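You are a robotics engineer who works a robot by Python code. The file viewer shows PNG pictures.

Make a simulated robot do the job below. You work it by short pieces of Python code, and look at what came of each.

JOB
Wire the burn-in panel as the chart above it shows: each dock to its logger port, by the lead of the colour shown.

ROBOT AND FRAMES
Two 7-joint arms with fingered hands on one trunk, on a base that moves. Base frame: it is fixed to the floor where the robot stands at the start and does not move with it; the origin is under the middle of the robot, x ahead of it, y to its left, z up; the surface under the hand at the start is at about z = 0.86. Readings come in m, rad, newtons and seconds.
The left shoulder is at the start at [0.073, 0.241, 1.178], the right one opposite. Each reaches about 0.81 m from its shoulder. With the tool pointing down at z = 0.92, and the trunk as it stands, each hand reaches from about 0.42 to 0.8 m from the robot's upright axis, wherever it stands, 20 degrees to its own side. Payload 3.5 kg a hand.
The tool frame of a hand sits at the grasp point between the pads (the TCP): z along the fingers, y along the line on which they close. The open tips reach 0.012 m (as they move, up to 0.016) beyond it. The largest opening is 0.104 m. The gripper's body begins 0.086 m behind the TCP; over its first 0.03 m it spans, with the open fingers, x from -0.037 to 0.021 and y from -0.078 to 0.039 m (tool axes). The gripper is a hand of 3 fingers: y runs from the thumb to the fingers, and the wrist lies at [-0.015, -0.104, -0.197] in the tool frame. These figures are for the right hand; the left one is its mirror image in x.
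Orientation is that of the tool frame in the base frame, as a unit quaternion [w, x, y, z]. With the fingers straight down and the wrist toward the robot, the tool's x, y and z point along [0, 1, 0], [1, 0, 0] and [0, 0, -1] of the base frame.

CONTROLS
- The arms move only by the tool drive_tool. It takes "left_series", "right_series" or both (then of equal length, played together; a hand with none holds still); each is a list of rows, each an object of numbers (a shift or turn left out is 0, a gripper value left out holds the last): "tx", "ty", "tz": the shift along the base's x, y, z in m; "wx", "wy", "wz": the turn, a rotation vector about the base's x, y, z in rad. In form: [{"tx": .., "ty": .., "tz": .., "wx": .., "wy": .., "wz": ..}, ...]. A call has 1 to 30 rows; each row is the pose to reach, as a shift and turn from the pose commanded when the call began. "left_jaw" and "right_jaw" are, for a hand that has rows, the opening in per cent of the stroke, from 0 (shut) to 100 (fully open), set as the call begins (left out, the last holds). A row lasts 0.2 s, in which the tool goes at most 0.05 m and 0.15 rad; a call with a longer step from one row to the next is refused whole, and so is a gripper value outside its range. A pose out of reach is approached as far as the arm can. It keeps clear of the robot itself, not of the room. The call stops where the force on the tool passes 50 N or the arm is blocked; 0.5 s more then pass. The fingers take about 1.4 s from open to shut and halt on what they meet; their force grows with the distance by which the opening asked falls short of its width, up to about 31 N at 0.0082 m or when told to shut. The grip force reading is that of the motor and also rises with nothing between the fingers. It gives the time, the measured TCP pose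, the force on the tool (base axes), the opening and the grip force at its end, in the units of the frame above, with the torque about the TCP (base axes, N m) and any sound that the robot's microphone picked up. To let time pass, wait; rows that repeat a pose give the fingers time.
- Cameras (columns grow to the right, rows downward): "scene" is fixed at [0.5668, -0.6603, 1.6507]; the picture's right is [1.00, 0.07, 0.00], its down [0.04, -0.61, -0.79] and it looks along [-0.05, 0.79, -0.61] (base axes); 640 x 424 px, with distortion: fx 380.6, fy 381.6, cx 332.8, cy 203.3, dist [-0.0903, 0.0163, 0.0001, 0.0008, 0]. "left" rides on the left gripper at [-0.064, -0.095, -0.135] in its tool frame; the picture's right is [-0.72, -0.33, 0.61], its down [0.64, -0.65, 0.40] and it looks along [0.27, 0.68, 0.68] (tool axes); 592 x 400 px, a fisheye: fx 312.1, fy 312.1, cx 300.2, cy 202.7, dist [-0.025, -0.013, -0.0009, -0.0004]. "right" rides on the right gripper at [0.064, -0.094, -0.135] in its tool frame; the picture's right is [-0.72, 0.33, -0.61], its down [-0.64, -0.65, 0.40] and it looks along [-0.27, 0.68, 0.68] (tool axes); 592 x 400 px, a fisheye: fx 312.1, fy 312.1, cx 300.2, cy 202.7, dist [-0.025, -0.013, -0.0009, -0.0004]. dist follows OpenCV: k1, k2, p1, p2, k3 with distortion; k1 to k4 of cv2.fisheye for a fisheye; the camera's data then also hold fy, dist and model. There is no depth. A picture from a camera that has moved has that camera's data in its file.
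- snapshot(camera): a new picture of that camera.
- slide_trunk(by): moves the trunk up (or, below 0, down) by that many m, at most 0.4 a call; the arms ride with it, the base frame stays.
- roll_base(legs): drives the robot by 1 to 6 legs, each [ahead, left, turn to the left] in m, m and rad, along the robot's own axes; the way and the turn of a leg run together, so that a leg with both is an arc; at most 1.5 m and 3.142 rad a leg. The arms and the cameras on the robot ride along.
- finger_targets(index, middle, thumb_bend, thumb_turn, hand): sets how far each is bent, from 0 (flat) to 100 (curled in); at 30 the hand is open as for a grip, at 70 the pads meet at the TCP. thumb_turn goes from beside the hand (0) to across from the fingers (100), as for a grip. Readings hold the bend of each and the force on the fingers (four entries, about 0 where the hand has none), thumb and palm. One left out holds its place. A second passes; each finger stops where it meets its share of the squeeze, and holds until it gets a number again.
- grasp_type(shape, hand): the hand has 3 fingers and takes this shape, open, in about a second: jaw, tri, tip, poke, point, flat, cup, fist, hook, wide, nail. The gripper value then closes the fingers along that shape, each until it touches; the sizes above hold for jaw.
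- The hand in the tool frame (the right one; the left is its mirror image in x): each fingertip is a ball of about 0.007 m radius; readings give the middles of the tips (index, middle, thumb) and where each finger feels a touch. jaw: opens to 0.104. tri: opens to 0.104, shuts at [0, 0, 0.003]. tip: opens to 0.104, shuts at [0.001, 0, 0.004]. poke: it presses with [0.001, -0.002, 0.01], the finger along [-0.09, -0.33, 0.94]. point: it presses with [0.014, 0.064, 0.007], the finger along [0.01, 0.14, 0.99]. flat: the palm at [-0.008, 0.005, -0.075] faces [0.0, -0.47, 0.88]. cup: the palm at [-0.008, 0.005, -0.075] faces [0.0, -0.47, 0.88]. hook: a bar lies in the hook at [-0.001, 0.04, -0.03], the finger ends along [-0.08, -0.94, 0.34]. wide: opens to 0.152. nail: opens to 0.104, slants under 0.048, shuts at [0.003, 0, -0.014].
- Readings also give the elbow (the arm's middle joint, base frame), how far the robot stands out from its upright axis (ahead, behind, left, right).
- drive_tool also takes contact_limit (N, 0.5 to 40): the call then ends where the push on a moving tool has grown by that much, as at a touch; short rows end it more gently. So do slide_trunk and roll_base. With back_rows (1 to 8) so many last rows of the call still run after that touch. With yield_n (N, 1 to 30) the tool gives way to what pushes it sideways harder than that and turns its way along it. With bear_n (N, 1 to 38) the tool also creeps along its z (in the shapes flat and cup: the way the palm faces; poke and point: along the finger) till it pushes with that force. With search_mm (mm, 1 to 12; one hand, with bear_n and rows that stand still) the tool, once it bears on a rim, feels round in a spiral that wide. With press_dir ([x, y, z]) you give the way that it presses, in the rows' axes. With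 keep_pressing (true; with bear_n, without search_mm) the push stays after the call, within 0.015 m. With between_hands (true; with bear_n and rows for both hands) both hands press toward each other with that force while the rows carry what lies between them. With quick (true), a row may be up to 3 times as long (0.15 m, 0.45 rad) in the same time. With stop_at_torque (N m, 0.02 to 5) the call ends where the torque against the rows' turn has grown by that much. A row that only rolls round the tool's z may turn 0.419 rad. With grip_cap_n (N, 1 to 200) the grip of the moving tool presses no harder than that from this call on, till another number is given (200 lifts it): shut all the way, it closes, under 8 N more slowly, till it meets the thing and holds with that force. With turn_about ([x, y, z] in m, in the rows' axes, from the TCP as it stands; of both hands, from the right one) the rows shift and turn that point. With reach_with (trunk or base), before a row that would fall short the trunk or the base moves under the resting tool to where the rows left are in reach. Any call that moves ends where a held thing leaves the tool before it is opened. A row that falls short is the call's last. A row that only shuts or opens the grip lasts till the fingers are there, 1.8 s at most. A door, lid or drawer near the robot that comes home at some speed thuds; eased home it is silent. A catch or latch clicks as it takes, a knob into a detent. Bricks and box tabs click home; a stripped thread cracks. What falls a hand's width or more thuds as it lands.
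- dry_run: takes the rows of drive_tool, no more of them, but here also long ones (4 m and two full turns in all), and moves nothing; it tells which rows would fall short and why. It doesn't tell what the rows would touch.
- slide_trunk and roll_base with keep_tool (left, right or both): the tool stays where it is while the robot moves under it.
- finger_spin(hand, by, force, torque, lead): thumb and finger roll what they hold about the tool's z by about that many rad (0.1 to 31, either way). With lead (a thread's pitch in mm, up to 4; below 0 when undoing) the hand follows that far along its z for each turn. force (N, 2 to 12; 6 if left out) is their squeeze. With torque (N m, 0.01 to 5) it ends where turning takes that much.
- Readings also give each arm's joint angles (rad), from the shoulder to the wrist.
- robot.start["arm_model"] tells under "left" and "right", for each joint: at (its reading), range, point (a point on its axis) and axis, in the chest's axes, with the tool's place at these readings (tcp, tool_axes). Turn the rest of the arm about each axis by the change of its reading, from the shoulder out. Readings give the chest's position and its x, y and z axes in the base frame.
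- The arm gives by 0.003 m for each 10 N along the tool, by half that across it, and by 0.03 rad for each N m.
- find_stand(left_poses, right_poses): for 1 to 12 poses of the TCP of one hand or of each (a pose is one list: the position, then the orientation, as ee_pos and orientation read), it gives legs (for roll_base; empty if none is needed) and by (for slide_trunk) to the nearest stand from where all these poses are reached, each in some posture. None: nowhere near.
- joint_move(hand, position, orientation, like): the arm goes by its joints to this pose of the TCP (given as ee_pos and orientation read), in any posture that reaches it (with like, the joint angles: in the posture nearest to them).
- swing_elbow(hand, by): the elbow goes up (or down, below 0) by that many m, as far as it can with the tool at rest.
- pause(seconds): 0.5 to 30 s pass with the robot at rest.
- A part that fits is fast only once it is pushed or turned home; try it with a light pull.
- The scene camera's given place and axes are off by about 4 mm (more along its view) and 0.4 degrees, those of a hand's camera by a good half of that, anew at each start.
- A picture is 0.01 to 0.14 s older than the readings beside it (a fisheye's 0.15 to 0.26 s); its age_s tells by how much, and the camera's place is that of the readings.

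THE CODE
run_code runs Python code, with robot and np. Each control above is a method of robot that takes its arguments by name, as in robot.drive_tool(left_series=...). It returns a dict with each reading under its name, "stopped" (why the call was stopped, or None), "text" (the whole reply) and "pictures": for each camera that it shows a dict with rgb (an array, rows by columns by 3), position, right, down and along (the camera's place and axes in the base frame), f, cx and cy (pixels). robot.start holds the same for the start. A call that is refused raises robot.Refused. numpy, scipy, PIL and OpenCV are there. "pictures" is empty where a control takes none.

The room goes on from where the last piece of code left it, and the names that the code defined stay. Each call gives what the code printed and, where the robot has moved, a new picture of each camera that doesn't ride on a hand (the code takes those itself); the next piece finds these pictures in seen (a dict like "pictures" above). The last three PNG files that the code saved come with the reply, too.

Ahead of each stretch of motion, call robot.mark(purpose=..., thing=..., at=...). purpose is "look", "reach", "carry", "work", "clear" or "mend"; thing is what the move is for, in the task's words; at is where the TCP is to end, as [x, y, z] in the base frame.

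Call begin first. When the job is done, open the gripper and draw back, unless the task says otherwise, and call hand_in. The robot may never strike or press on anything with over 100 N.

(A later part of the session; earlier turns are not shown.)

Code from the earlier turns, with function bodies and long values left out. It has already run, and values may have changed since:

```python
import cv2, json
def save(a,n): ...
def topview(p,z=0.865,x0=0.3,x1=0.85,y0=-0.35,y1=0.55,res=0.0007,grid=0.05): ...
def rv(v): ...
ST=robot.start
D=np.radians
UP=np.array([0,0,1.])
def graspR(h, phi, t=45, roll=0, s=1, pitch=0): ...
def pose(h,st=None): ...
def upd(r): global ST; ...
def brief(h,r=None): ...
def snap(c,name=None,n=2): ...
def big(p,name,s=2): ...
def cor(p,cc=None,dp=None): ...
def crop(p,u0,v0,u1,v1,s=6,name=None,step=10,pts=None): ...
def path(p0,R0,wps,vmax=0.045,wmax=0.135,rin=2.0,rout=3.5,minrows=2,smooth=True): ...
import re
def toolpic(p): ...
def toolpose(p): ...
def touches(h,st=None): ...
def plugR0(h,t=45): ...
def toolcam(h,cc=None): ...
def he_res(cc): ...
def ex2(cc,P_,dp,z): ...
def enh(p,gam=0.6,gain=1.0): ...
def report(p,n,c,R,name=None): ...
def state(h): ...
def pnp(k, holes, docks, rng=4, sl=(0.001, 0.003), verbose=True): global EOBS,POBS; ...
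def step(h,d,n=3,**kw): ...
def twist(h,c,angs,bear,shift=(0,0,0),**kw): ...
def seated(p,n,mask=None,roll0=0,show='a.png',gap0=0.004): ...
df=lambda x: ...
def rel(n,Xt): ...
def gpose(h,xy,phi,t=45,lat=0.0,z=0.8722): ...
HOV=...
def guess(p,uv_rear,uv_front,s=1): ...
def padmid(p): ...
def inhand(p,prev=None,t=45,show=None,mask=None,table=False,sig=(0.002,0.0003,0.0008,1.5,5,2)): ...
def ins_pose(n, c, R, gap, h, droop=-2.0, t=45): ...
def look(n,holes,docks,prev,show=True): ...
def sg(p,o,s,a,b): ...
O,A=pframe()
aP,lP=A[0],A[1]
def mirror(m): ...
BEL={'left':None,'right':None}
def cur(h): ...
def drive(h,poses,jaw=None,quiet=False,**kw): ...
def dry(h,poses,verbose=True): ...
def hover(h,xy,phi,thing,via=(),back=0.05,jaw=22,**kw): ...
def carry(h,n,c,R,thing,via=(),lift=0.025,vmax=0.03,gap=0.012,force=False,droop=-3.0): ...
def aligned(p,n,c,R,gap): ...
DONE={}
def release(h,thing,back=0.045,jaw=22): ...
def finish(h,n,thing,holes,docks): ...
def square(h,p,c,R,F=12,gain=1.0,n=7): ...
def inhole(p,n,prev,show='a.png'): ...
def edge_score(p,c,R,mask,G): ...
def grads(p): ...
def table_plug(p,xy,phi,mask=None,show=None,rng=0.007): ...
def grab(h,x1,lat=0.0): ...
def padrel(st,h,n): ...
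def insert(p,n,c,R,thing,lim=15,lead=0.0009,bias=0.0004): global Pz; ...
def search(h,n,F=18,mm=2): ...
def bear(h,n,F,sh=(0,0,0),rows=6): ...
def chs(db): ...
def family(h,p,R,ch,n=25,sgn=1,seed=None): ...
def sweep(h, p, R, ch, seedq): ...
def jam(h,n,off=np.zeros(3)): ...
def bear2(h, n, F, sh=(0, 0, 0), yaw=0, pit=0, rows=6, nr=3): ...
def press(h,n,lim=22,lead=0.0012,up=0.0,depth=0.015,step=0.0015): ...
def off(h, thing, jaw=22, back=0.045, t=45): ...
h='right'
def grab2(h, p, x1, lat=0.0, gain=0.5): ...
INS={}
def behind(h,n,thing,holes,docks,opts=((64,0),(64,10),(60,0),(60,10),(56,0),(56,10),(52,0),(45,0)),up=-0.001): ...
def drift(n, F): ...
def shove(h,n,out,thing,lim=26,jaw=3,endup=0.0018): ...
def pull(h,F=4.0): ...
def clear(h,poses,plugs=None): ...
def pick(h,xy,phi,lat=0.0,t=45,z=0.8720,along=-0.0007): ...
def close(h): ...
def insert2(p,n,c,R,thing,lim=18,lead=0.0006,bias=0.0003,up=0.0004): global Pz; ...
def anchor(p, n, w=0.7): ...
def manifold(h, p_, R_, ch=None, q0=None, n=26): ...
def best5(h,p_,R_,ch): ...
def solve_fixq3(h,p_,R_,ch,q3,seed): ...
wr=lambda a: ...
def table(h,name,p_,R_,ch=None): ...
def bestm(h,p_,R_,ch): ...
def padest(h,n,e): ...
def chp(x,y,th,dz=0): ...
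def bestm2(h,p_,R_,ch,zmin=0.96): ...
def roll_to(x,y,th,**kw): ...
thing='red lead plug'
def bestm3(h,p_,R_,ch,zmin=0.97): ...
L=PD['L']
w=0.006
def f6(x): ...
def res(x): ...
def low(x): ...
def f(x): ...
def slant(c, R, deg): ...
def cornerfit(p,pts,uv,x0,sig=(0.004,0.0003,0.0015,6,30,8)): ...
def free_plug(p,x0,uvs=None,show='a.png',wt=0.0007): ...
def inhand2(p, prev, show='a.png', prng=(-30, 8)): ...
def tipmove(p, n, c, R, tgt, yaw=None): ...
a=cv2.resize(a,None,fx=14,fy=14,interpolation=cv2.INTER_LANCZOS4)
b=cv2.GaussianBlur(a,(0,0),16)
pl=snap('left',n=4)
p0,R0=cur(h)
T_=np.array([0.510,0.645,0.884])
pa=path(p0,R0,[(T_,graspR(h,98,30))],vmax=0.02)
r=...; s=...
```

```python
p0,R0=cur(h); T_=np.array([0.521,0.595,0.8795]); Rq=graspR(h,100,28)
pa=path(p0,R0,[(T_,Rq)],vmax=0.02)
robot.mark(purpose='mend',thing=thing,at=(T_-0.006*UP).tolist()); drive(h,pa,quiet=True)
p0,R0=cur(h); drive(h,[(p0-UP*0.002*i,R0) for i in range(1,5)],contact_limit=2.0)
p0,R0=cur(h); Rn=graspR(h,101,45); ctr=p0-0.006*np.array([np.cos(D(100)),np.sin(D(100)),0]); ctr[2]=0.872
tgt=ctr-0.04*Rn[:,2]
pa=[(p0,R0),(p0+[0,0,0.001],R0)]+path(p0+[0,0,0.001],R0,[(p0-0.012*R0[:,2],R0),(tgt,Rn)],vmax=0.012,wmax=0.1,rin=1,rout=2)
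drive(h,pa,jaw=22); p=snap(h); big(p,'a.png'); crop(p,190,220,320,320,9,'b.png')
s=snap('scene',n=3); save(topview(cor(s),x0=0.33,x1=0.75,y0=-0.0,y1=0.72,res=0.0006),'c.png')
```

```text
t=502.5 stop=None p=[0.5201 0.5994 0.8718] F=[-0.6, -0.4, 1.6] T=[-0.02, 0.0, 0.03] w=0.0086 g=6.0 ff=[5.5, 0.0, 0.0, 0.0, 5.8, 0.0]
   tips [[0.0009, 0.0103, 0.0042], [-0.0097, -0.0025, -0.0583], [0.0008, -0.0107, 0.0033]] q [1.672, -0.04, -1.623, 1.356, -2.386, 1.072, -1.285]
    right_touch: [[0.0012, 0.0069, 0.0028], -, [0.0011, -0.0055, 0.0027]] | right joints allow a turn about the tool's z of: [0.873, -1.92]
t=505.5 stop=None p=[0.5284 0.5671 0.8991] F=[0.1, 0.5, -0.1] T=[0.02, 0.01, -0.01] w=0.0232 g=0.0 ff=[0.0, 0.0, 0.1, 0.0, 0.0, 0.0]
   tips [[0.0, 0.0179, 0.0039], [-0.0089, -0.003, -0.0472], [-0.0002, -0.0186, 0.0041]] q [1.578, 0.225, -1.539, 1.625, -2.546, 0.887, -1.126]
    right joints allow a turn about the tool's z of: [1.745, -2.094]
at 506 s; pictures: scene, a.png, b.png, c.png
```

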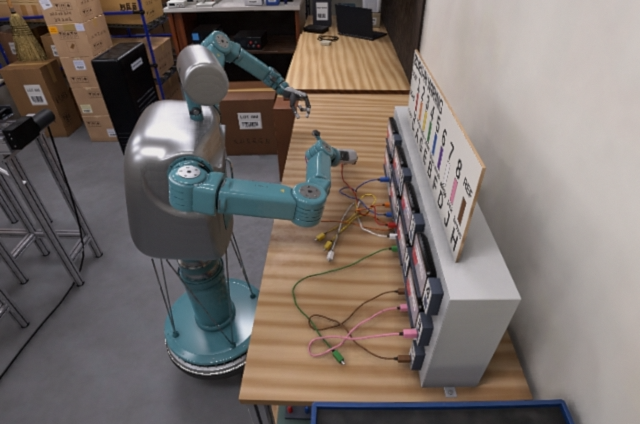

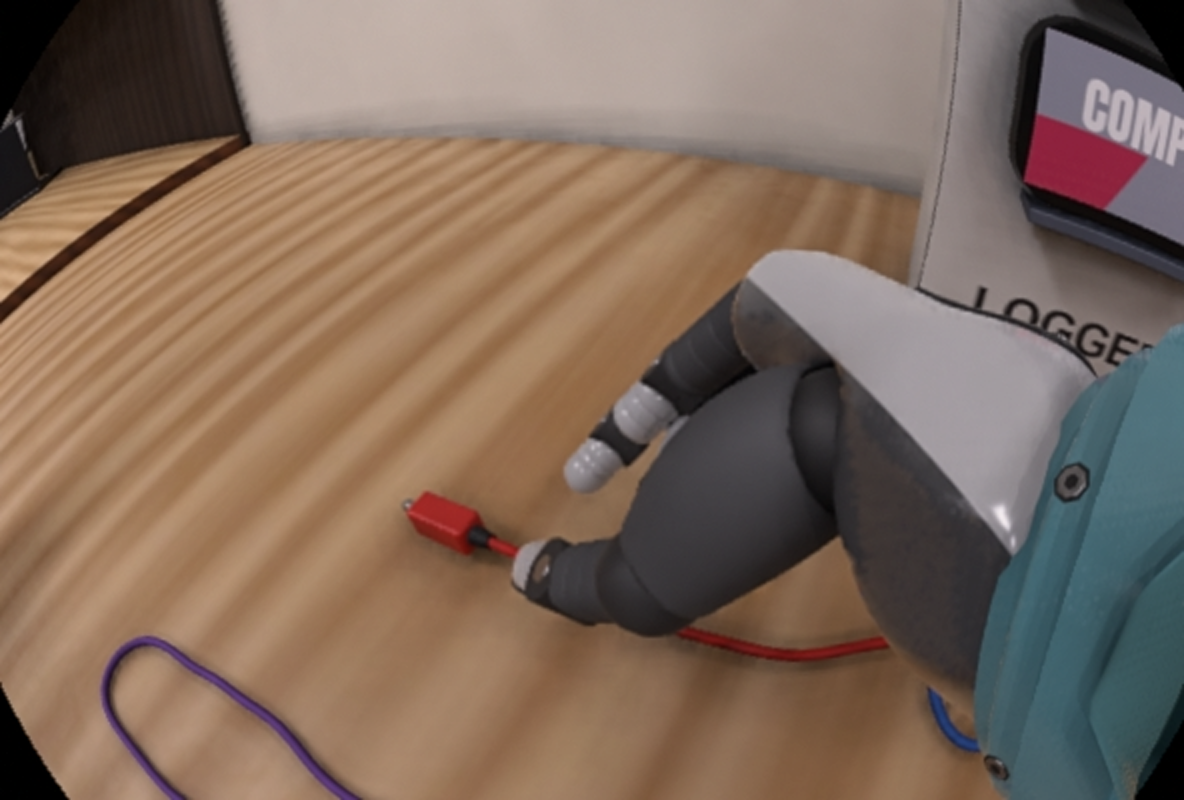

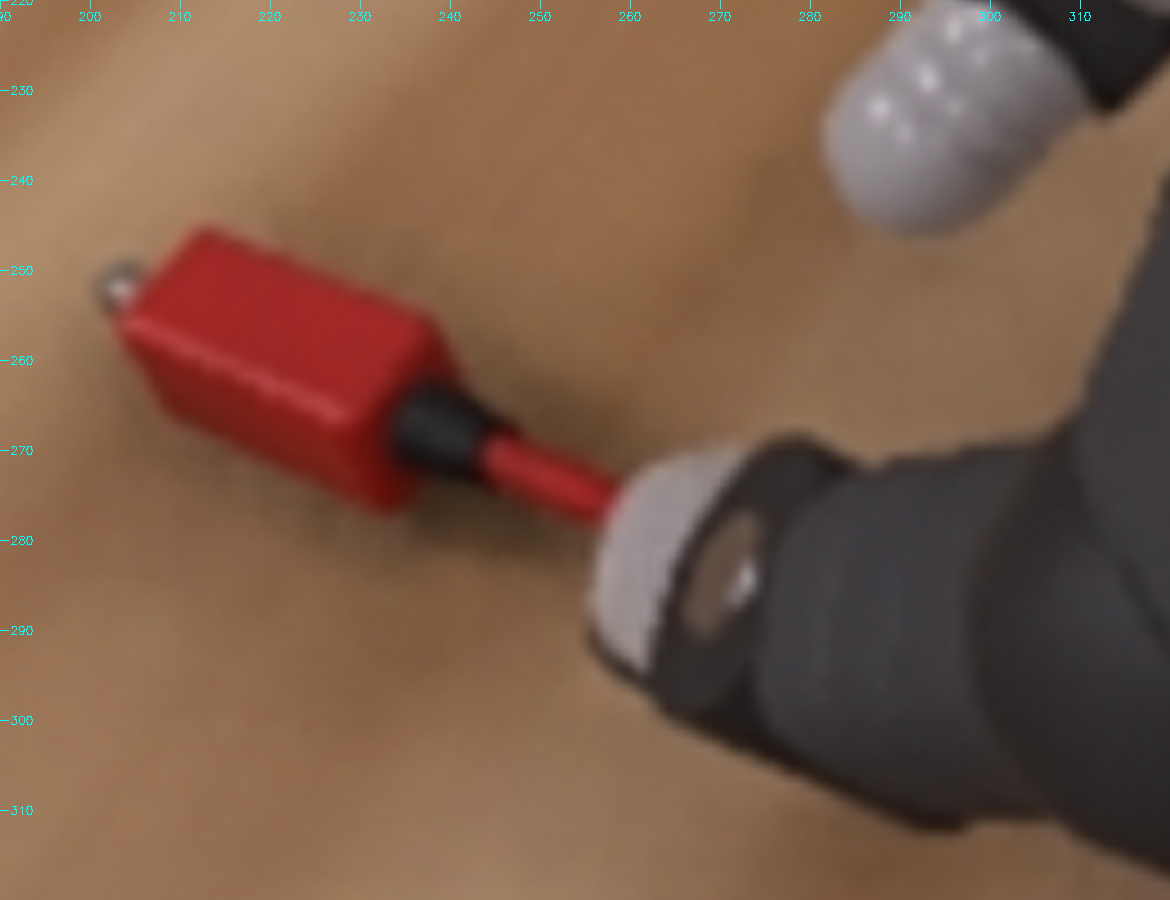

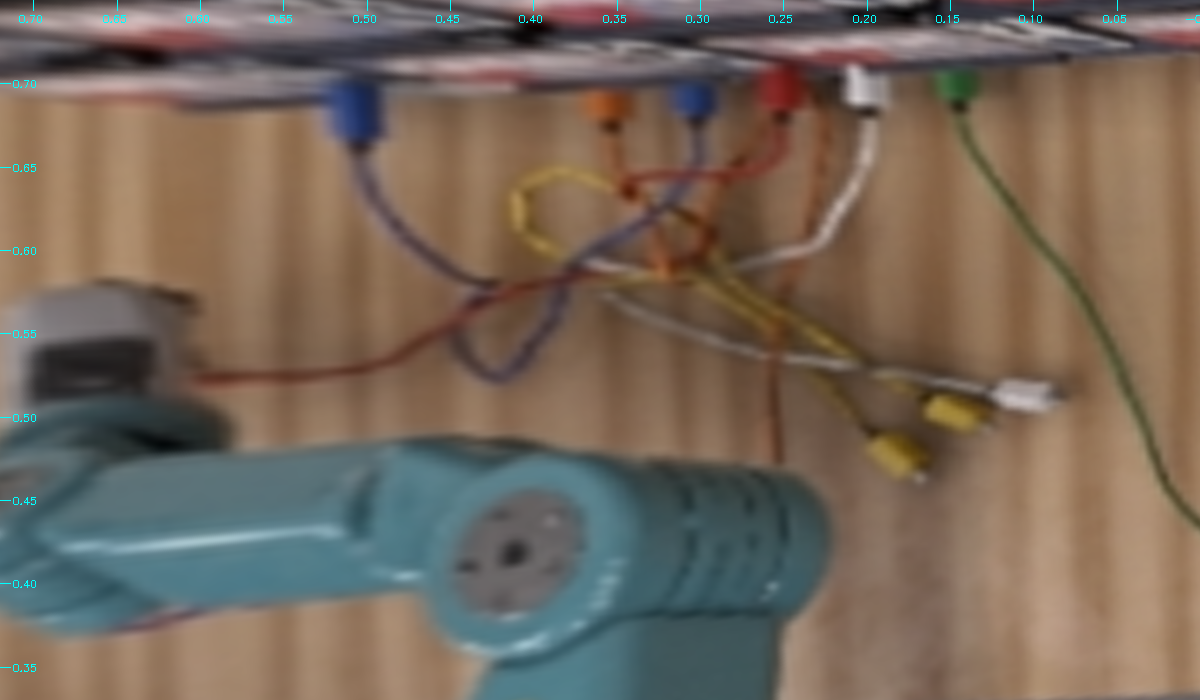

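```python
xw=free_plug(p,[0.525,0.625,0.867,D(88),D(6),0],[((0,-w,w),(213,245)),((0,w,w),(202.8,255.8)),((0,w,-w),(208.5,266)),((-L,-w,w),(238,255.3)),((-L,w,w),(227.7,266.7)),((-L,w,-w),(233.3,277.7))],show='c.png')
tp,tR=toolpose(cor(p)); e=tp-0.5*(cur(h)[0]+pose(h)[0]); print('offset',e)
ph=np.degrees(xw[3]); a_=np.array([np.cos(D(ph)),np.sin(D(ph)),0]); xyp=xw[:2]-0.0148*a_[:2]-0.5*e[:2]
G,Rg=gpose(h,xyp,ph,50); r=dry(h,[(G+[0,0,0.016],Rg),(G,Rg)])
```

```text
[0.5224 0.634  0.8668] [89.2  9.4  0.6] [-0.1 -0.5 -0.7 -0.6  0.3  0.5  0.5 -0.5 -0.4  0.3  0.4  0.7 -0.3  0.1]
front [0.5226 0.6346 0.8663] yaw,pitch,roll [89.9  7.7 -1.3] [0.5 0.9 0.8] rms 0.64 centre [0.5225 0.6214 0.8681]
offset [0.0004 0.0023 0.0003]
every row is in reach
at 506 s; pictures: scene, c.png
```

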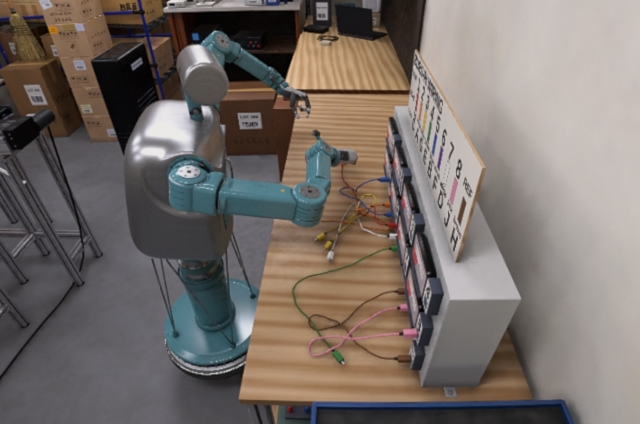

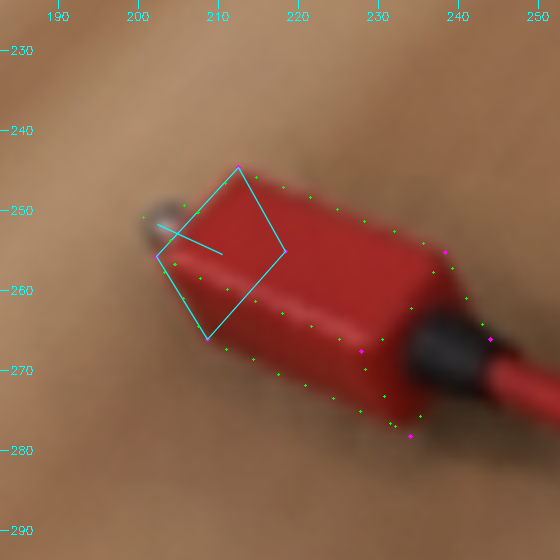

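```python
robot.mark(purpose='mend',thing=thing,at=[xyp[0],xyp[1],0.872])
dz=pick(h,xyp,ph,t=50,along=-0.0005)
if dz<0.002:
    ff=ST[h+'_finger forces']; up=0.0005 if ff[0]+ff[4]>1.2 else 0.0
    r=upd(robot.drive_tool(right_series=[dict(tz=up)]*4,right_jaw=0,grip_cap_n=200)); brief(h); BEL[h]=None
    p=snap(h); c,R,xh,_=inhand(p,np.r_[0.0145,0,-0.0015,0,D(12),0],show='a.png',sig=(0.003,0.0004,0.0012,3,3,3))
```

```text
t=509.1 stop=None p=[0.5231 0.6206 0.8707] F=[-0.1, 0.1, -0.6] T=[-0.02, -0.01, 0.03] w=0.0232 g=0.1 ff=[0.0, 0.0, 0.0, 0.0, 0.0, 0.0]
   tips [[0.0, 0.0179, 0.0039], [-0.0089, -0.003, -0.0472], [-0.0002, -0.0186, 0.0041]] q [1.447, 0.007, -1.527, 1.443, -2.838, 1.0, -0.859]
    right joints allow a turn about the tool's z of: [1.396, 0.0]
dz -0.0013 dxy [-0.0002  0.0048]
t=511.1 stop=None p=[0.5232 0.6206 0.871 ] F=[0.1, 0.3, 1.1] T=[-0.01, 0.0, 0.0] w=0.0068 g=31.3 ff=[30.0, 0.1, 0.1, 0.0, 30.9, 0.1]
   tips [[0.0008, 0.0089, 0.0041], [-0.0089, -0.0023, -0.0562], [-0.0009, -0.0113, 0.002]] q [1.447, 0.007, -1.527, 1.443, -2.838, 1.0, -0.859]
    left_mean force: [-0.06, 0.22, 0.08] | right_mean force: [0.14, 0.15, 0.36] | right_touch: [[0.0019, 0.0059, 0.0034], -, [-0.0004, -0.0071, 0.0025]] | right joints allow a turn about the tool's z of: [1.396, 0.0]
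in hand: mm [ 9.07 -0.1  -1.27] deg [ 6.2 14.9  0.4] sd [0.31 0.37 0.42] [1.  1.  2.2] rms 1.08 n 18 tip(a,l,up) [19.9  2.7 -7.9]
at 511 s; pictures: scene, a.png
```

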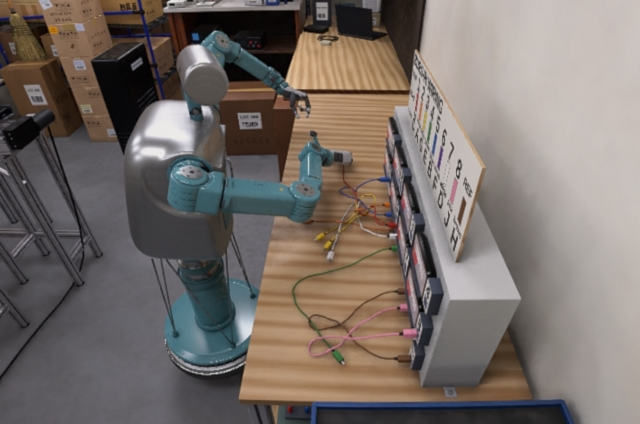

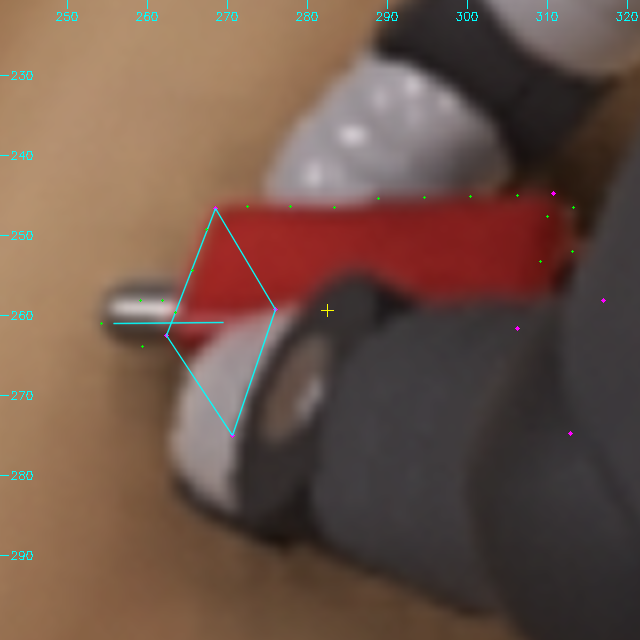

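```python
p0,R0=cur(h); Rn=rv(D(3.0)*UP)@R0; T_=p0-0.0058*a_
drive(h,[(p0,R0),(p0+0.0005*UP,R0),(p0+0.0005*UP,R0),(0.5*(p0+T_)+0.0005*UP,Rn),(T_,Rn),(T_-0.0003*UP,Rn)],jaw=19); print(pose(h)[0]-T_)
r=upd(robot.drive_tool(right_series=[dict(tz=0.0)]*4,right_jaw=0)); brief(h); BEL[h]=None
p=snap(h); c,R,xh,_=inhand(p,np.r_[0.0145,0,-0.0015,0,D(13),0],show='a.png',sig=(0.003,0.0004,0.0012,3,3,3))
```

```text
t=513.6 stop=None p=[0.5214 0.6144 0.8699] F=[1.2, 0.4, 1.4] T=[-0.02, 0.02, -0.02] w=0.0197 g=0.0 ff=[0.2, 0.0, 0.0, 0.1, 1.2, 0.1]
   tips [[0.0003, 0.0177, 0.0043], [-0.0085, -0.0041, -0.0466], [0.0015, -0.018, 0.0031]] q [1.456, 0.049, -1.532, 1.466, -2.805, 0.939, -0.901]
    right_touch: [-, -, [-0.0044, -0.0201, 0.0117]] | right joints allow a turn about the tool's z of: [1.571, 0.0]
[-0.0018 -0.0004 -0.0011]
t=514.9 stop=None p=[0.5219 0.6142 0.8696] F=[-0.3, 0.2, 0.2] T=[0.0, 0.02, 0.01] w=0.009 g=14.4 ff=[12.6, 0.0, 0.0, 0.0, 13.5, 0.0]
   tips [[0.0018, 0.01, 0.0036], [-0.0076, -0.0038, -0.0513], [0.001, -0.0108, 0.0032]] q [1.456, 0.049, -1.532, 1.466, -2.805, 0.939, -0.901]
    left_mean force: [0.17, -0.14, 0.02] | right_mean force: [-0.31, 0.18, 1.32] | right_touch: [[0.002, 0.0067, 0.0045], -, [0.0011, -0.0057, 0.0034]] | right joints allow a turn about the tool's z of: [1.571, 0.0]
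in hand: mm [14.49 -0.41  0.3 ] deg [ 2.6 13.6 -0.7] sd [0.33 0.35 0.42] [0.8 0.8 1.2] rms 0.90 n 26 tip(a,l,up) [27.   0.6 -6.9]
at 515 s; pictures: scene, a.png
```

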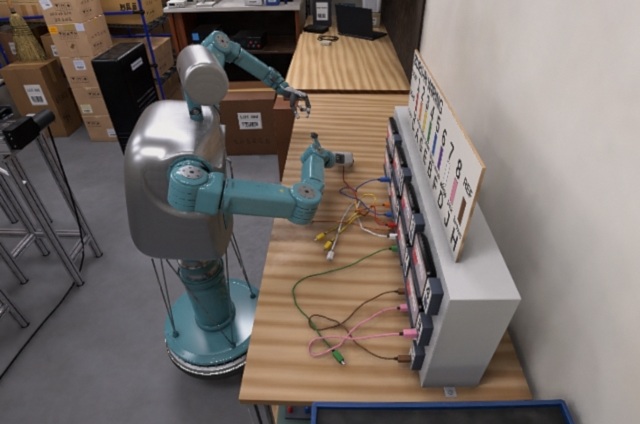

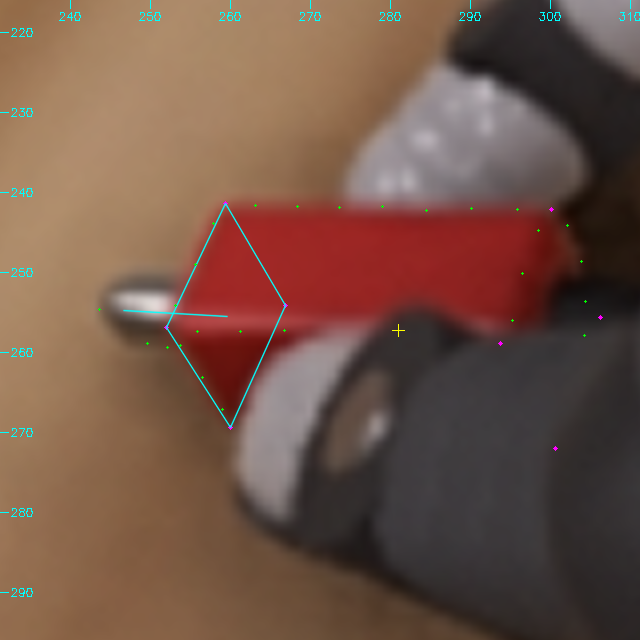

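```python
n='1'; p0,R0=cur(h)
via=[(np.array([0.522,0.595,0.92]),graspR(h,88,52)),(np.array([0.535,0.49,1.03]),graspR(h,58,53)),(np.array([0.585,0.355,1.095]),graspR(h,15,53))]
Pi,Ri=ins_pose(n,c,R,0.010,h,droop=-6)
pa=path(p0,R0,via+[(Pi-0.02*aP+[0,0,0.003],Ri),(Pi,Ri)],vmax=0.026)+[(Pi,Ri)]; print(len(pa),Pi,np.degrees(np.arccos(-Ri[2,2])))
r=dry(h,pa+[ins_pose(n,c,R,-0.014,h,droop=-6)]); print(clear(h,pa))
if 'every row' in r['text']:
    robot.mark(purpose='carry',thing=thing,at=Pi.tolist()); drive(h,pa)
    p=snap(h); pnp(p['name'],['1','2'],['1','2'],rng=5,sl=(0.002,0.005)); anchor(p,n,0.55)
    c,R,xi,_=inhand2(p,xh); report(p,n,c,R,'b.png')
```

```text
22 [0.6406 0.3143 1.0968] 52.58228581318509
every row is in reach
(0.0211, 20, 12, 'panel')
t=519.5 stop=None p=[0.6418 0.3151 1.0975] F=[0.4, -0.5, 0.5] T=[0.01, -0.01, -0.01] w=0.0104 g=13.9 ff=[12.3, 0.1, 0.0, 0.1, 12.3, 0.0]
   tips [[0.0004, 0.0111, 0.0023], [-0.008, -0.0019, -0.0591], [0.0019, -0.0116, 0.0031]] q [2.438, 0.051, -2.101, 1.443, -1.724, 1.84, 0.122]
    right_touch: [[0.0007, 0.007, 0.003], -, [0.0021, -0.0059, 0.0022]] | right joints allow a turn about the tool's z of: [3.142, -2.967]
pnp R204 holes [('1', [-0.4, 0.2]), ('2', [-0.2, -0.2])] edges 40 rms 0.58 slack [ 0.9  1.1  1.1 -0.  -1.5  1.1]
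anchor [ 0.4 -0.2] [-0.14  0.07]
coarse 0.72 [ 3.  8. -1.]
in hand: mm [14.72 -0.35 -0.17] deg [0.8 6.8 0.7] sd [0.22 0.25 0.31] [0.8 0.9 1.3] rms 0.97 n 26 tip(a,l,up) [26.8 -0.1 -4. ]
tip - socket (a,l,up) mm [-10.08   0.66   1.85] yaw,elev deg [-1.8  0.9] | vision tool - reading mm [-0.7  0.7 -0.7]
at 520 s; pictures: scene, a.png, b.png
```

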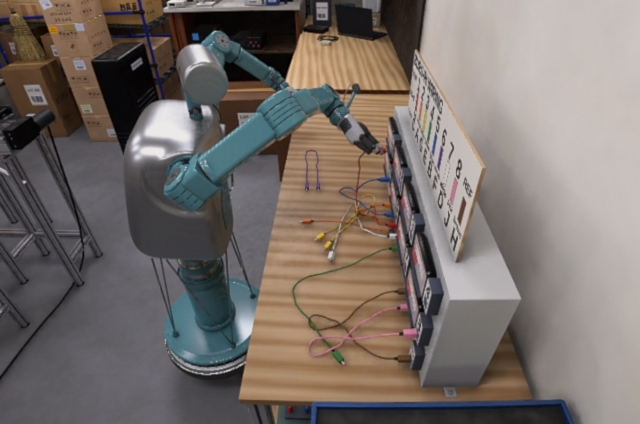

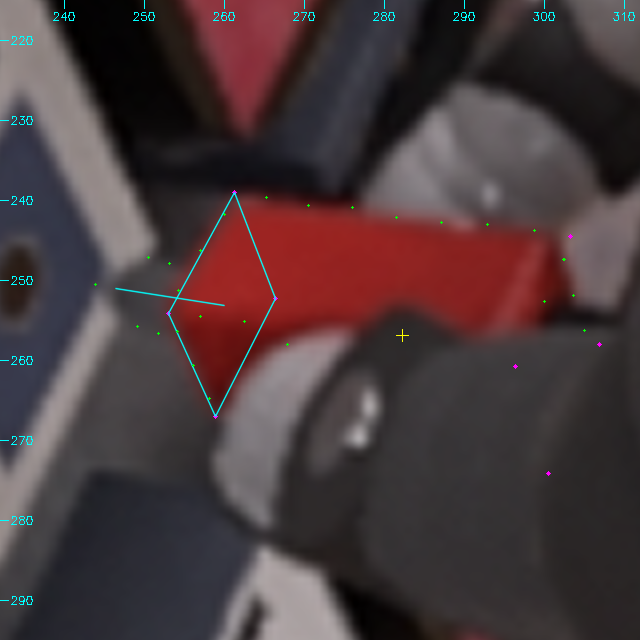

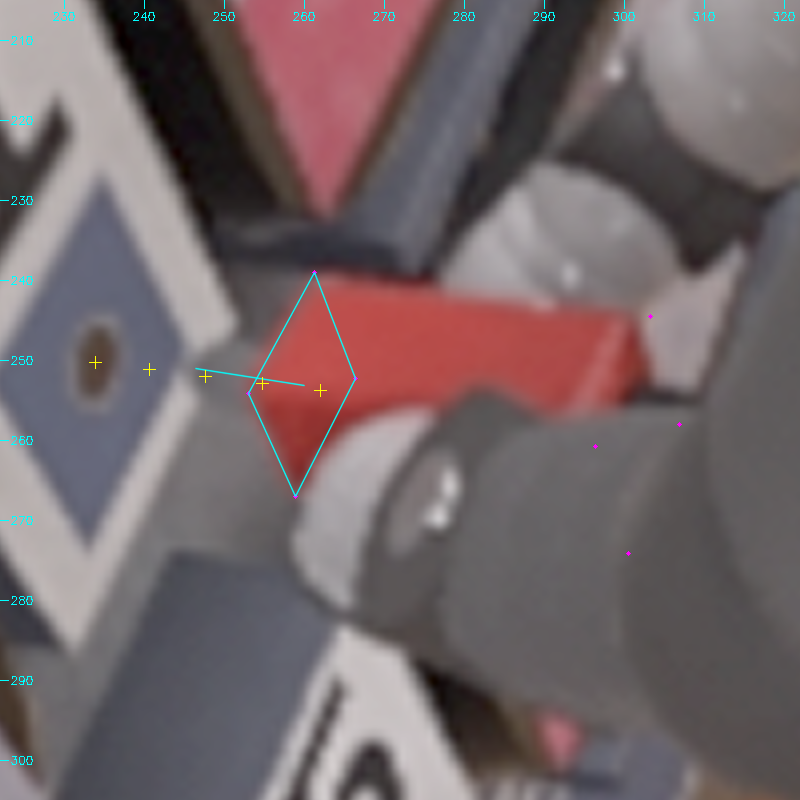

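```python
Pa,Ra=aligned(p,n,c,R,0.005); p0,R0=cur(h); Pa=Pa-0.5*(p0-pose(h)[0])*0
pa=path(p0,R0,[(Pa,Ra)],vmax=0.003,wmax=0.02,rin=0,rout=0)+[(Pa,Ra)]*2
drive(h,pa,jaw=0,grip_cap_n=30); print(cur(h)[0]-pose(h)[0])
p=snap(h); pnp(p['name'],['1','2'],['1','2'],rng=5,sl=(0.002,0.005)); anchor(p,n,0.6)
c,R,xi,_=inhand(p,xi,show='a.png',sig=(0.001,0.0003,0.0006,2,4,2)); report(p,n,c,R,'b.png')
```

```text
t=521.0 stop=None p=[0.6472 0.3127 1.0956] F=[0.7, 0.1, -0.5] T=[0.0, 0.0, 0.0] w=0.0096 g=13.8 ff=[11.8, 0.0, 0.0, 0.0, 11.6, 0.0]
   tips [[0.0004, 0.0111, 0.0023], [-0.008, -0.0019, -0.0591], [0.0019, -0.0116, 0.0031]] q [2.438, 0.059, -2.114, 1.45, -1.744, 1.822, 0.079]
    left_mean force: [-0.12, -0.74, -0.01] | right_mean force: [-0.05, -0.26, -0.02] | right_touch: [[0.0009, 0.0065, 0.0032], -, [0.0012, -0.0061, 0.0032]] | right joints allow a turn about the tool's z of: [3.316, -2.793]
[-0.0014  0.0004 -0.0002]
pnp R205 holes [('1', [-0.3, 0.1]), ('2', [0.1, 0.1])] edges 39 rms 0.57 slack [ 1.1 -0.4  0.9 -1.6 -1.3  2.7]
anchor [ 0.3 -0.1] [-0.12  0.05]
in hand: mm [14.84 -0.42 -0.16] deg [-0.6  7.3  1. ] sd [0.24 0.25 0.31] [0.8 1.  1.2] rms 0.86 n 25 tip(a,l,up) [27.  -0.6 -4.6]
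tip - socket (a,l,up) mm [-4.67 -2.14 -0.56] yaw,elev deg [-1.6 -0.5] | vision tool - reading mm [-0.7  0.4 -0.3]
at 521 s; pictures: scene, a.png, b.png
```

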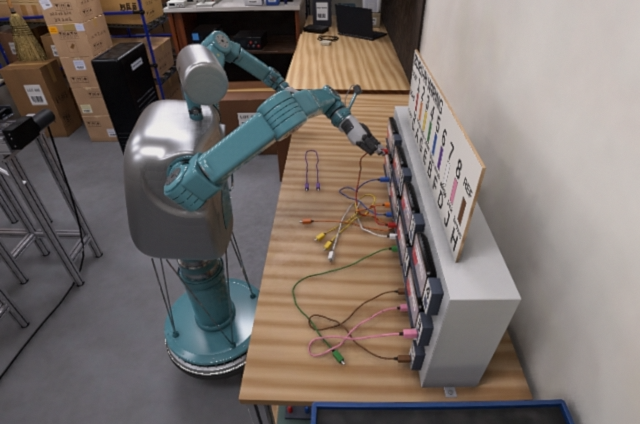

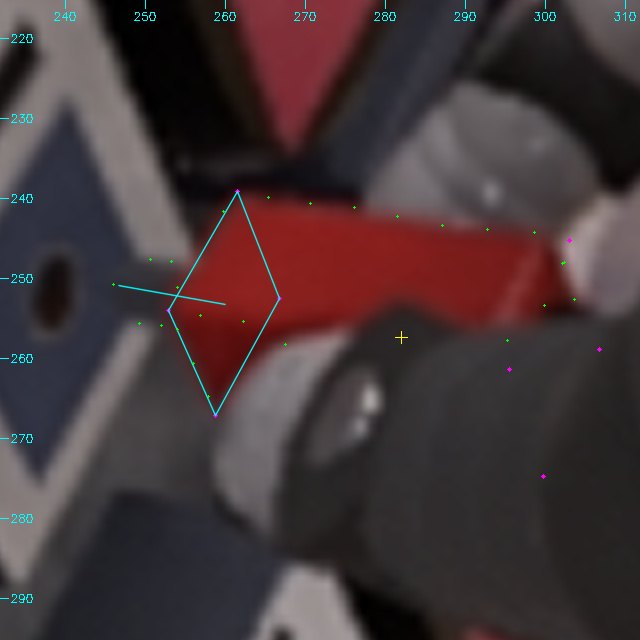

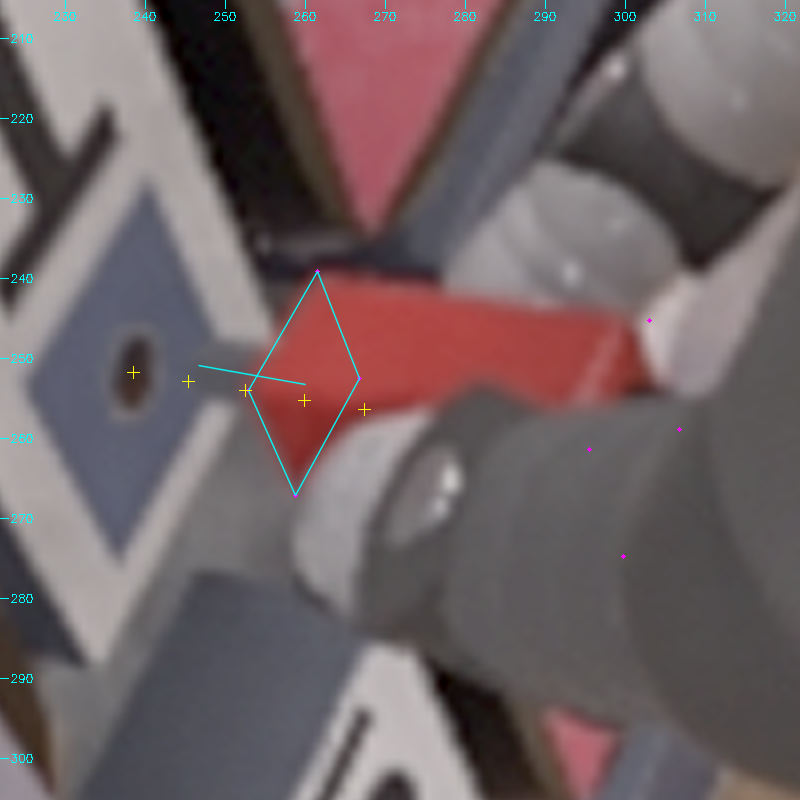

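```python
p0,R0=cur(h); Pa,Ra=tipmove(p,n,c,R,(-0.004,-0.0003,-0.0002),yaw=0.8)
drive(h,[(0.5*(p0+Pa),Ra),(Pa,Ra)],jaw=3.5,grip_cap_n=200)
drive(h,[(Pa,Ra)]*3,jaw=0); print(cur(h)[0]-pose(h)[0])
p=snap(h); pnp(p['name'],['1','2'],['1','2'],rng=5,sl=(0.002,0.005)); anchor(p,n,0.6)
c,R,xi,_=inhand(p,xi,show='a.png',sig=(0.001,0.0003,0.0006,2,4,2)); report(p,n,c,R,'b.png')
```

```text
t=522.3 stop=None p=[0.6462 0.3148 1.097 ] F=[0.1, 0.0, 0.5] T=[0.03, 0.01, 0.01] w=0.0112 g=11.7 ff=[9.0, 0.0, 0.1, 0.0, 8.9, 0.1]
   tips [[0.0004, 0.0111, 0.0023], [-0.008, -0.0019, -0.0591], [0.0011, -0.0123, 0.0039]] q [2.442, 0.063, -2.11, 1.457, -1.749, 1.815, 0.072]
    right_touch: [[0.0008, 0.0068, 0.0026], -, [0.0011, -0.0063, 0.0032]] | right joints allow a turn about the tool's z of: [3.316, -2.793]
t=523.4 stop=None p=[0.6462 0.3147 1.097 ] F=[-0.8, 0.0, 0.8] T=[-0.03, -0.01, 0.0] w=0.0097 g=13.7 ff=[12.6, 0.0, 0.1, 0.0, 12.6, 0.0]
   tips [[0.0004, 0.0111, 0.0023], [-0.008, -0.0019, -0.0591], [0.0014, -0.011, 0.0032]] q [2.442, 0.063, -2.11, 1.457, -1.749, 1.815, 0.072]
    left_mean force: [-0.04, -0.33, -0.16] | right_mean force: [-0.2, 0.04, -0.05] | right_touch: [[0.0009, 0.0074, 0.0027], -, [0.0005, -0.0066, 0.0031]] | right joints allow a turn about the tool's z of: [3.316, -2.793]
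[ 0.0001 -0.0001 -0.0012]
pnp R206 holes [('1', [-0.5, -0.1]), ('2', [-0.0, 0.1])] edges 39 rms 0.59 slack [ 0.8 -0.5  0.6  0.8 -0.6  2.1]
anchor [0.5 0.1] [-0.17 -0.02]
in hand: mm [15.12 -0.24 -0.65] deg [0.2 7.9 0. ] sd [0.24 0.25 0.32] [0.9 1.1 1.2] rms 0.98 n 23 tip(a,l,up) [26.9 -0.4 -5.5]
tip - socket (a,l,up) mm [-4.38  0.23 -0.86] yaw,elev deg [ 0.  -1.1] | vision tool - reading mm [ 0.4  0.1 -1.1]
at 523 s; pictures: scene, a.png, b.png
```

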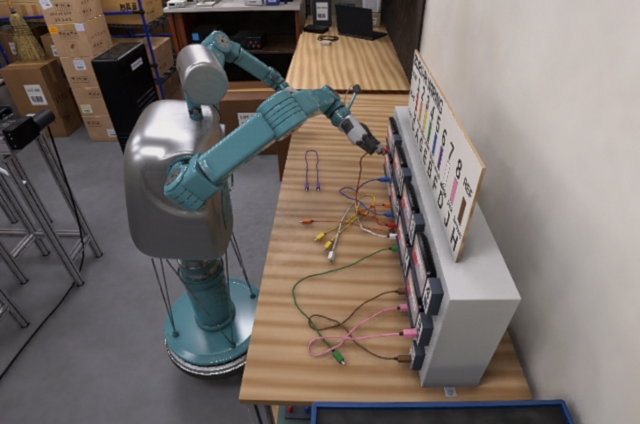

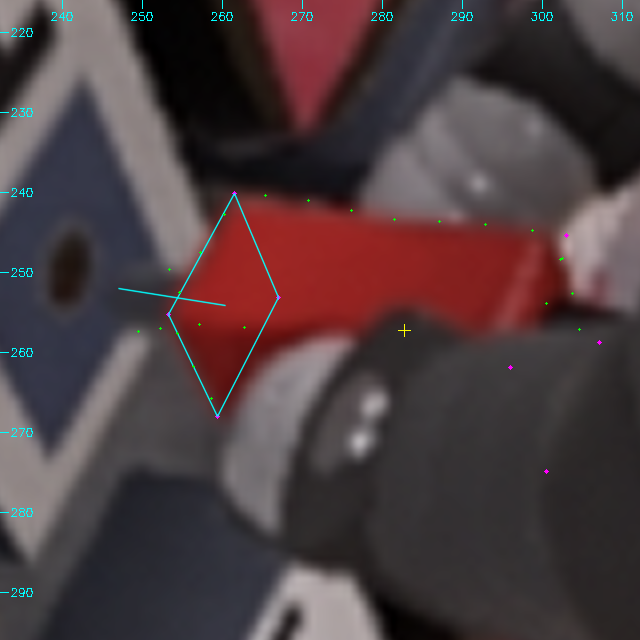

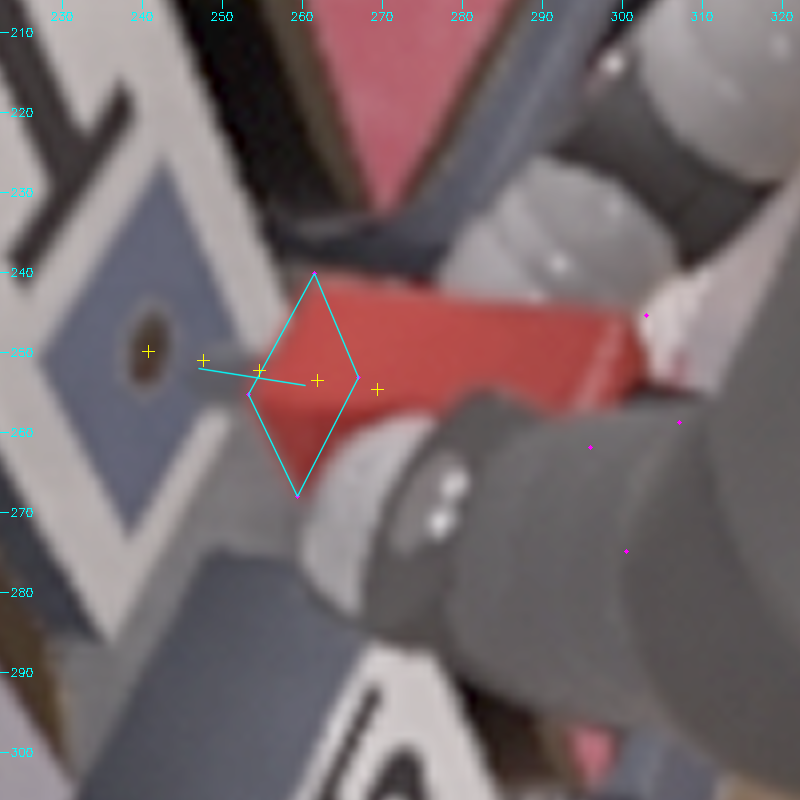

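```python
tp,tR=toolpose(cor(p)); p0,R0=cur(h); INS['e']=tp-p0; INS['dR']=tR@R0.T; m0=pose(h)[0]; Pz=m0+0.0044*aP
robot.mark(purpose='work',thing=thing,at=(Pz+0.0095*aP).tolist())
pa=[(p0+aP*0.0018*i+(0.0007*UP)*min(i,2)/2+(0.0006*lP-0.0008*UP)*np.clip((i-4)/3,0,1),R0) for i in range(1,9)]
r=drive(h,pa,contact_limit=16); print('depth,l,up',np.round(A@(pose(h)[0]-Pz)*1e3,1),padrel(ST,h,n),re.findall('heard.*',r['text'])); jam(h,n)
p=snap(h,n=2); crop(enh(p),230,215,320,285,11,'c.png',step=10)
```

```text
t=525.4 stop=None p=[0.6575 0.3156 1.098 ] F=[-11.9, -3.0, 0.2] T=[-0.01, 0.04, -0.06] w=0.0082 g=30.8 ff=[30.7, 0.0, 0.0, 0.1, 29.0, 0.0]
   tips [[0.0004, 0.0111, 0.0023], [-0.008, -0.0019, -0.0591], [0.0001, -0.01, 0.0016]] q [2.424, 0.049, -2.121, 1.396, -1.763, 1.799, 0.031]
    right_touch: [[0.0008, 0.0068, 0.0028], -, [0.0, -0.0061, 0.0024]] | right joints allow a turn about the tool's z of: [3.316, -2.793]
depth,l,up [6.9 0.2 1. ] (array([-18.8,   0.4,   2.3]), array([-12.1,  -2.3,   0.2])) []
F [-12.1  -2.3   0.2] M at mouth [ 0.     0.003 -0.002]
at 525 s; pictures: scene, c.png
```

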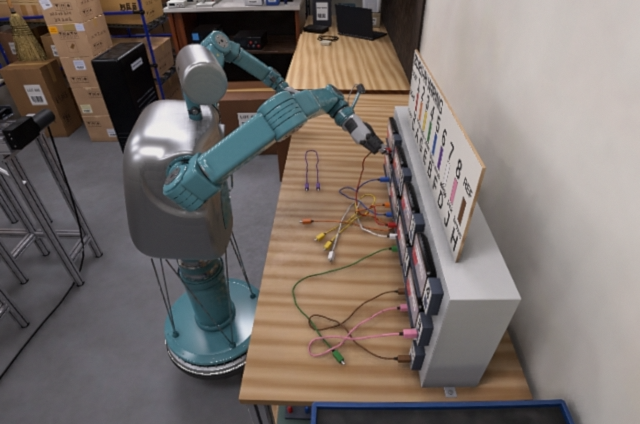

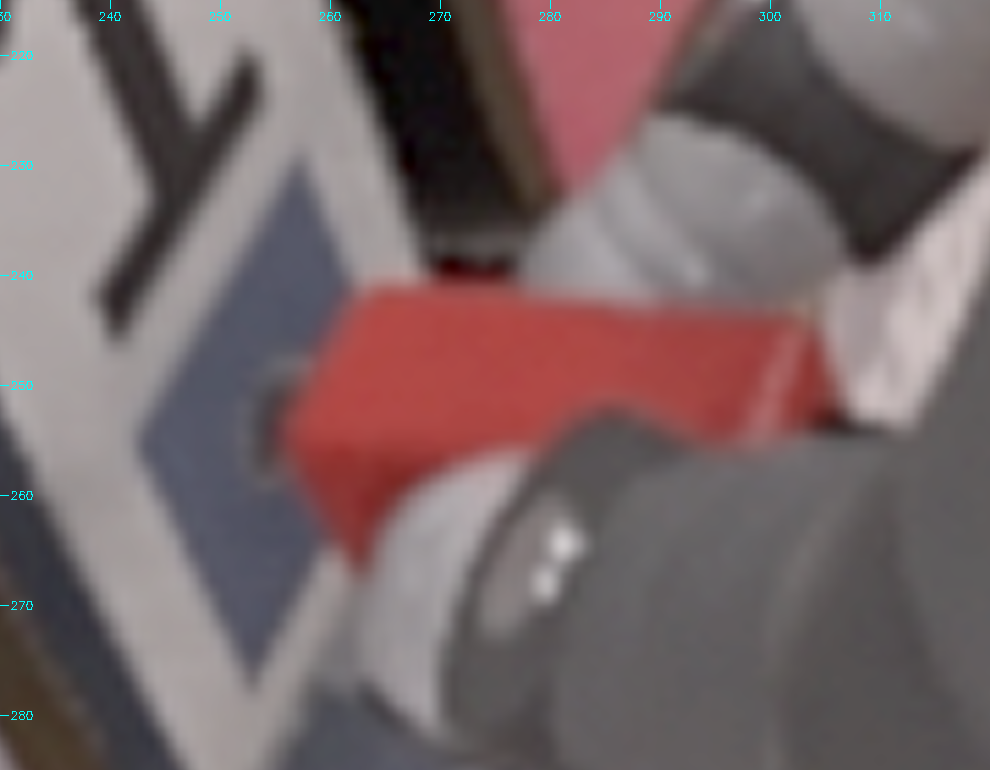

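```python
p0,R0=cur(h)
pa=[(p0+aP*0.0015*i-0.0008*UP*min(i,3)/3,R0) for i in range(1,8)]
r=drive(h,pa,contact_limit=9); ok='snap' in r['text']; print('depth,l,up',np.round(A@(pose(h)[0]-Pz)*1e3,1),padrel(ST,h,n),re.findall('heard.*',r['text'])); jam(h,n)
p=snap(h,n=2); crop(enh(p),230,215,320,285,11,'c.png',step=10)
```

```text
t=527.5 stop=stopped in row 7 (right hand): the force on the tool changed by as much as was asked; the commanded pose now lies on the row's line, as far along as the tool got p=[0.6603 0.317  1.097 ] F=[-7.7, -0.9, 2.7] T=[0.0, 0.01, -0.08] w=0.0083 g=30.7 ff=[31.4, 0.0, 0.0, 0.0, 31.2, 0.1]
   tips [[0.0004, 0.0111, 0.0023], [-0.008, -0.0019, -0.0591], [0.0001, -0.01, 0.0016]] q [2.416, 0.045, -2.124, 1.377, -1.768, 1.796, 0.021]
    right_touch: [[0.0016, 0.0084, 0.0024], -, [0.0004, -0.0056, 0.0021]] | right joints allow a turn about the tool's z of: [3.316, -2.793] | heard: snap | stopped in row 7 (right hand): the force on the tool changed by as much as was asked; the commanded pose now lies on the row's line, as far along as the tool got
depth,l,up [9.8 1.5 0. ] (array([-15.9,   1.1,   1.6]), array([-7.7, -0.4,  2.7])) ['heard: snap']
F [-7.7 -0.4  2.7] M at mouth [ 0.007  0.04  -0.056]
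at 527 s; pictures: scene, c.png
```

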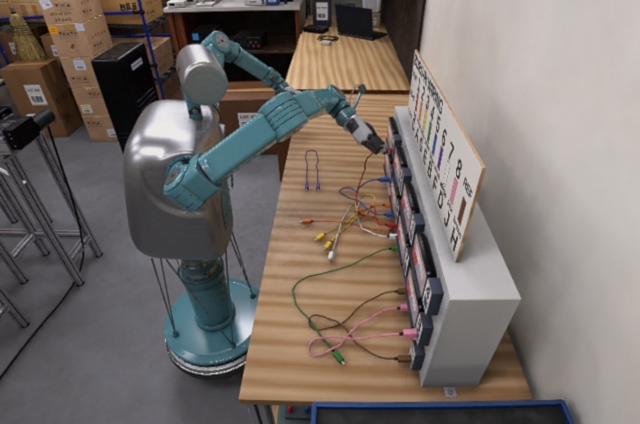

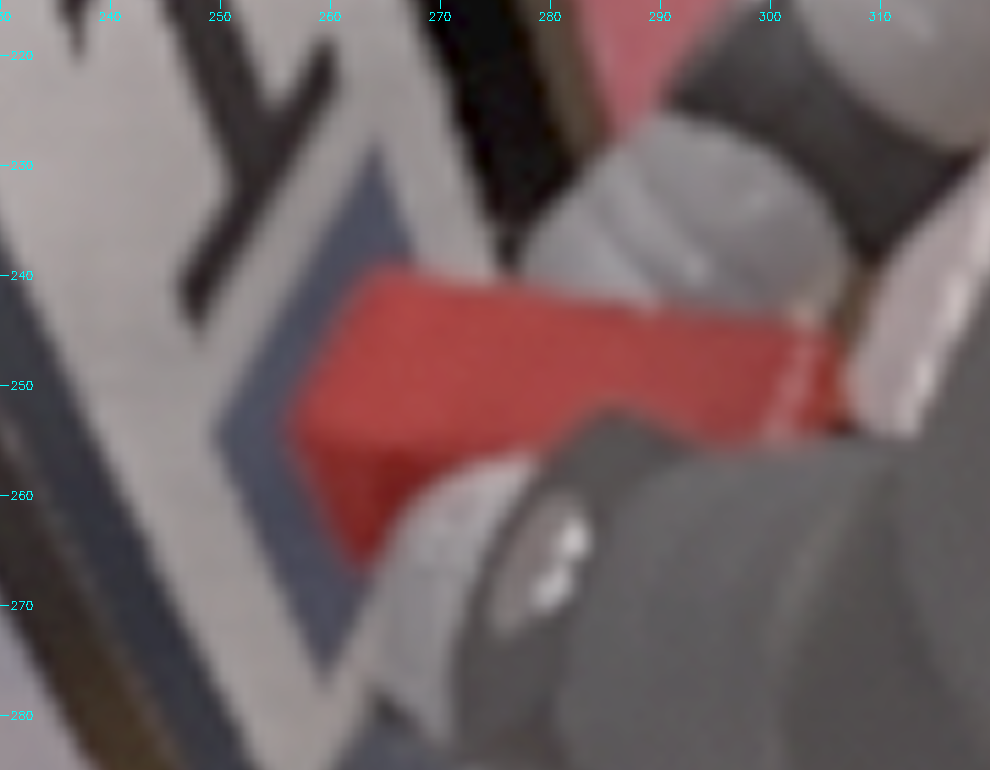

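```python
f=pull(h,2.5)
release(h,thing); p=snap(h); pnp(p['name'],['2'],['1','2'],rng=5,sl=(0.002,0.005)); x,b=seated(p,'1',HOV[h],0,gap0=0.001,show='a.png'); DONE['1']=x; big(p,'b.png')
x5,b=seated(p,'5',HOV[h],0,gap0=0.001,show='c.png')
for m_ in 'AB': seated(p,m_,HOV[h],0,gap0=0.001,show=None)
```

```text
pull: cmd 5.1 mm, moved -0.3 mm, force along 3.7 N [ 3.7 -2.   2. ] None []
t=530.3 stop=None p=[0.6244 0.3151 1.1234] F=[-0.5, -0.5, -0.3] T=[0.0, 0.02, -0.02] w=0.0263 g=0.1 ff=[0.0, 0.0, 0.1, 0.0, 0.0, 0.0]
   tips [[-0.0003, 0.0186, 0.004], [-0.009, -0.0035, -0.0477], [-0.0001, -0.0192, 0.0024]] q [2.505, 0.072, -2.065, 1.503, -1.707, 1.873, 0.066]
    right joints allow a turn about the tool's z of: [3.316, -2.793]
pnp R209 holes [('2', [-0.1, 0.1])] edges 37 rms 0.69 slack [-0.2  2.3  3.7 -1.8 -2.2  1.5]
seated 1 gap,l,up mm [ 0.78 -0.05 -0.16] deg [ 0.5 -1.5 -0.2] sd [0.31 0.22 0.33] [0.7 0.9 1. ] rms 0.68
seated 5 gap,l,up mm [ 1.64  0.12 -0.11] deg [-0.5 -6.1 -1.9] sd [0.28 0.2  0.37] [0.8 1.7 1.1] rms 0.85
seated A gap,l,up mm [ 0.61  0.59 -0.17] deg [ 0.9 -3.4 -5.9] sd [0.3  0.2  0.39] [0.9 2.  1.3] rms 0.97
seated B gap,l,up mm [-1.38  0.05 -0.07] deg [  4.4 -14.9  -3.1] sd [0.21 0.23 0.37] [1.  1.7 1.7] rms 1.07
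at 530 s; pictures: scene, a.png, b.png, c.png
```

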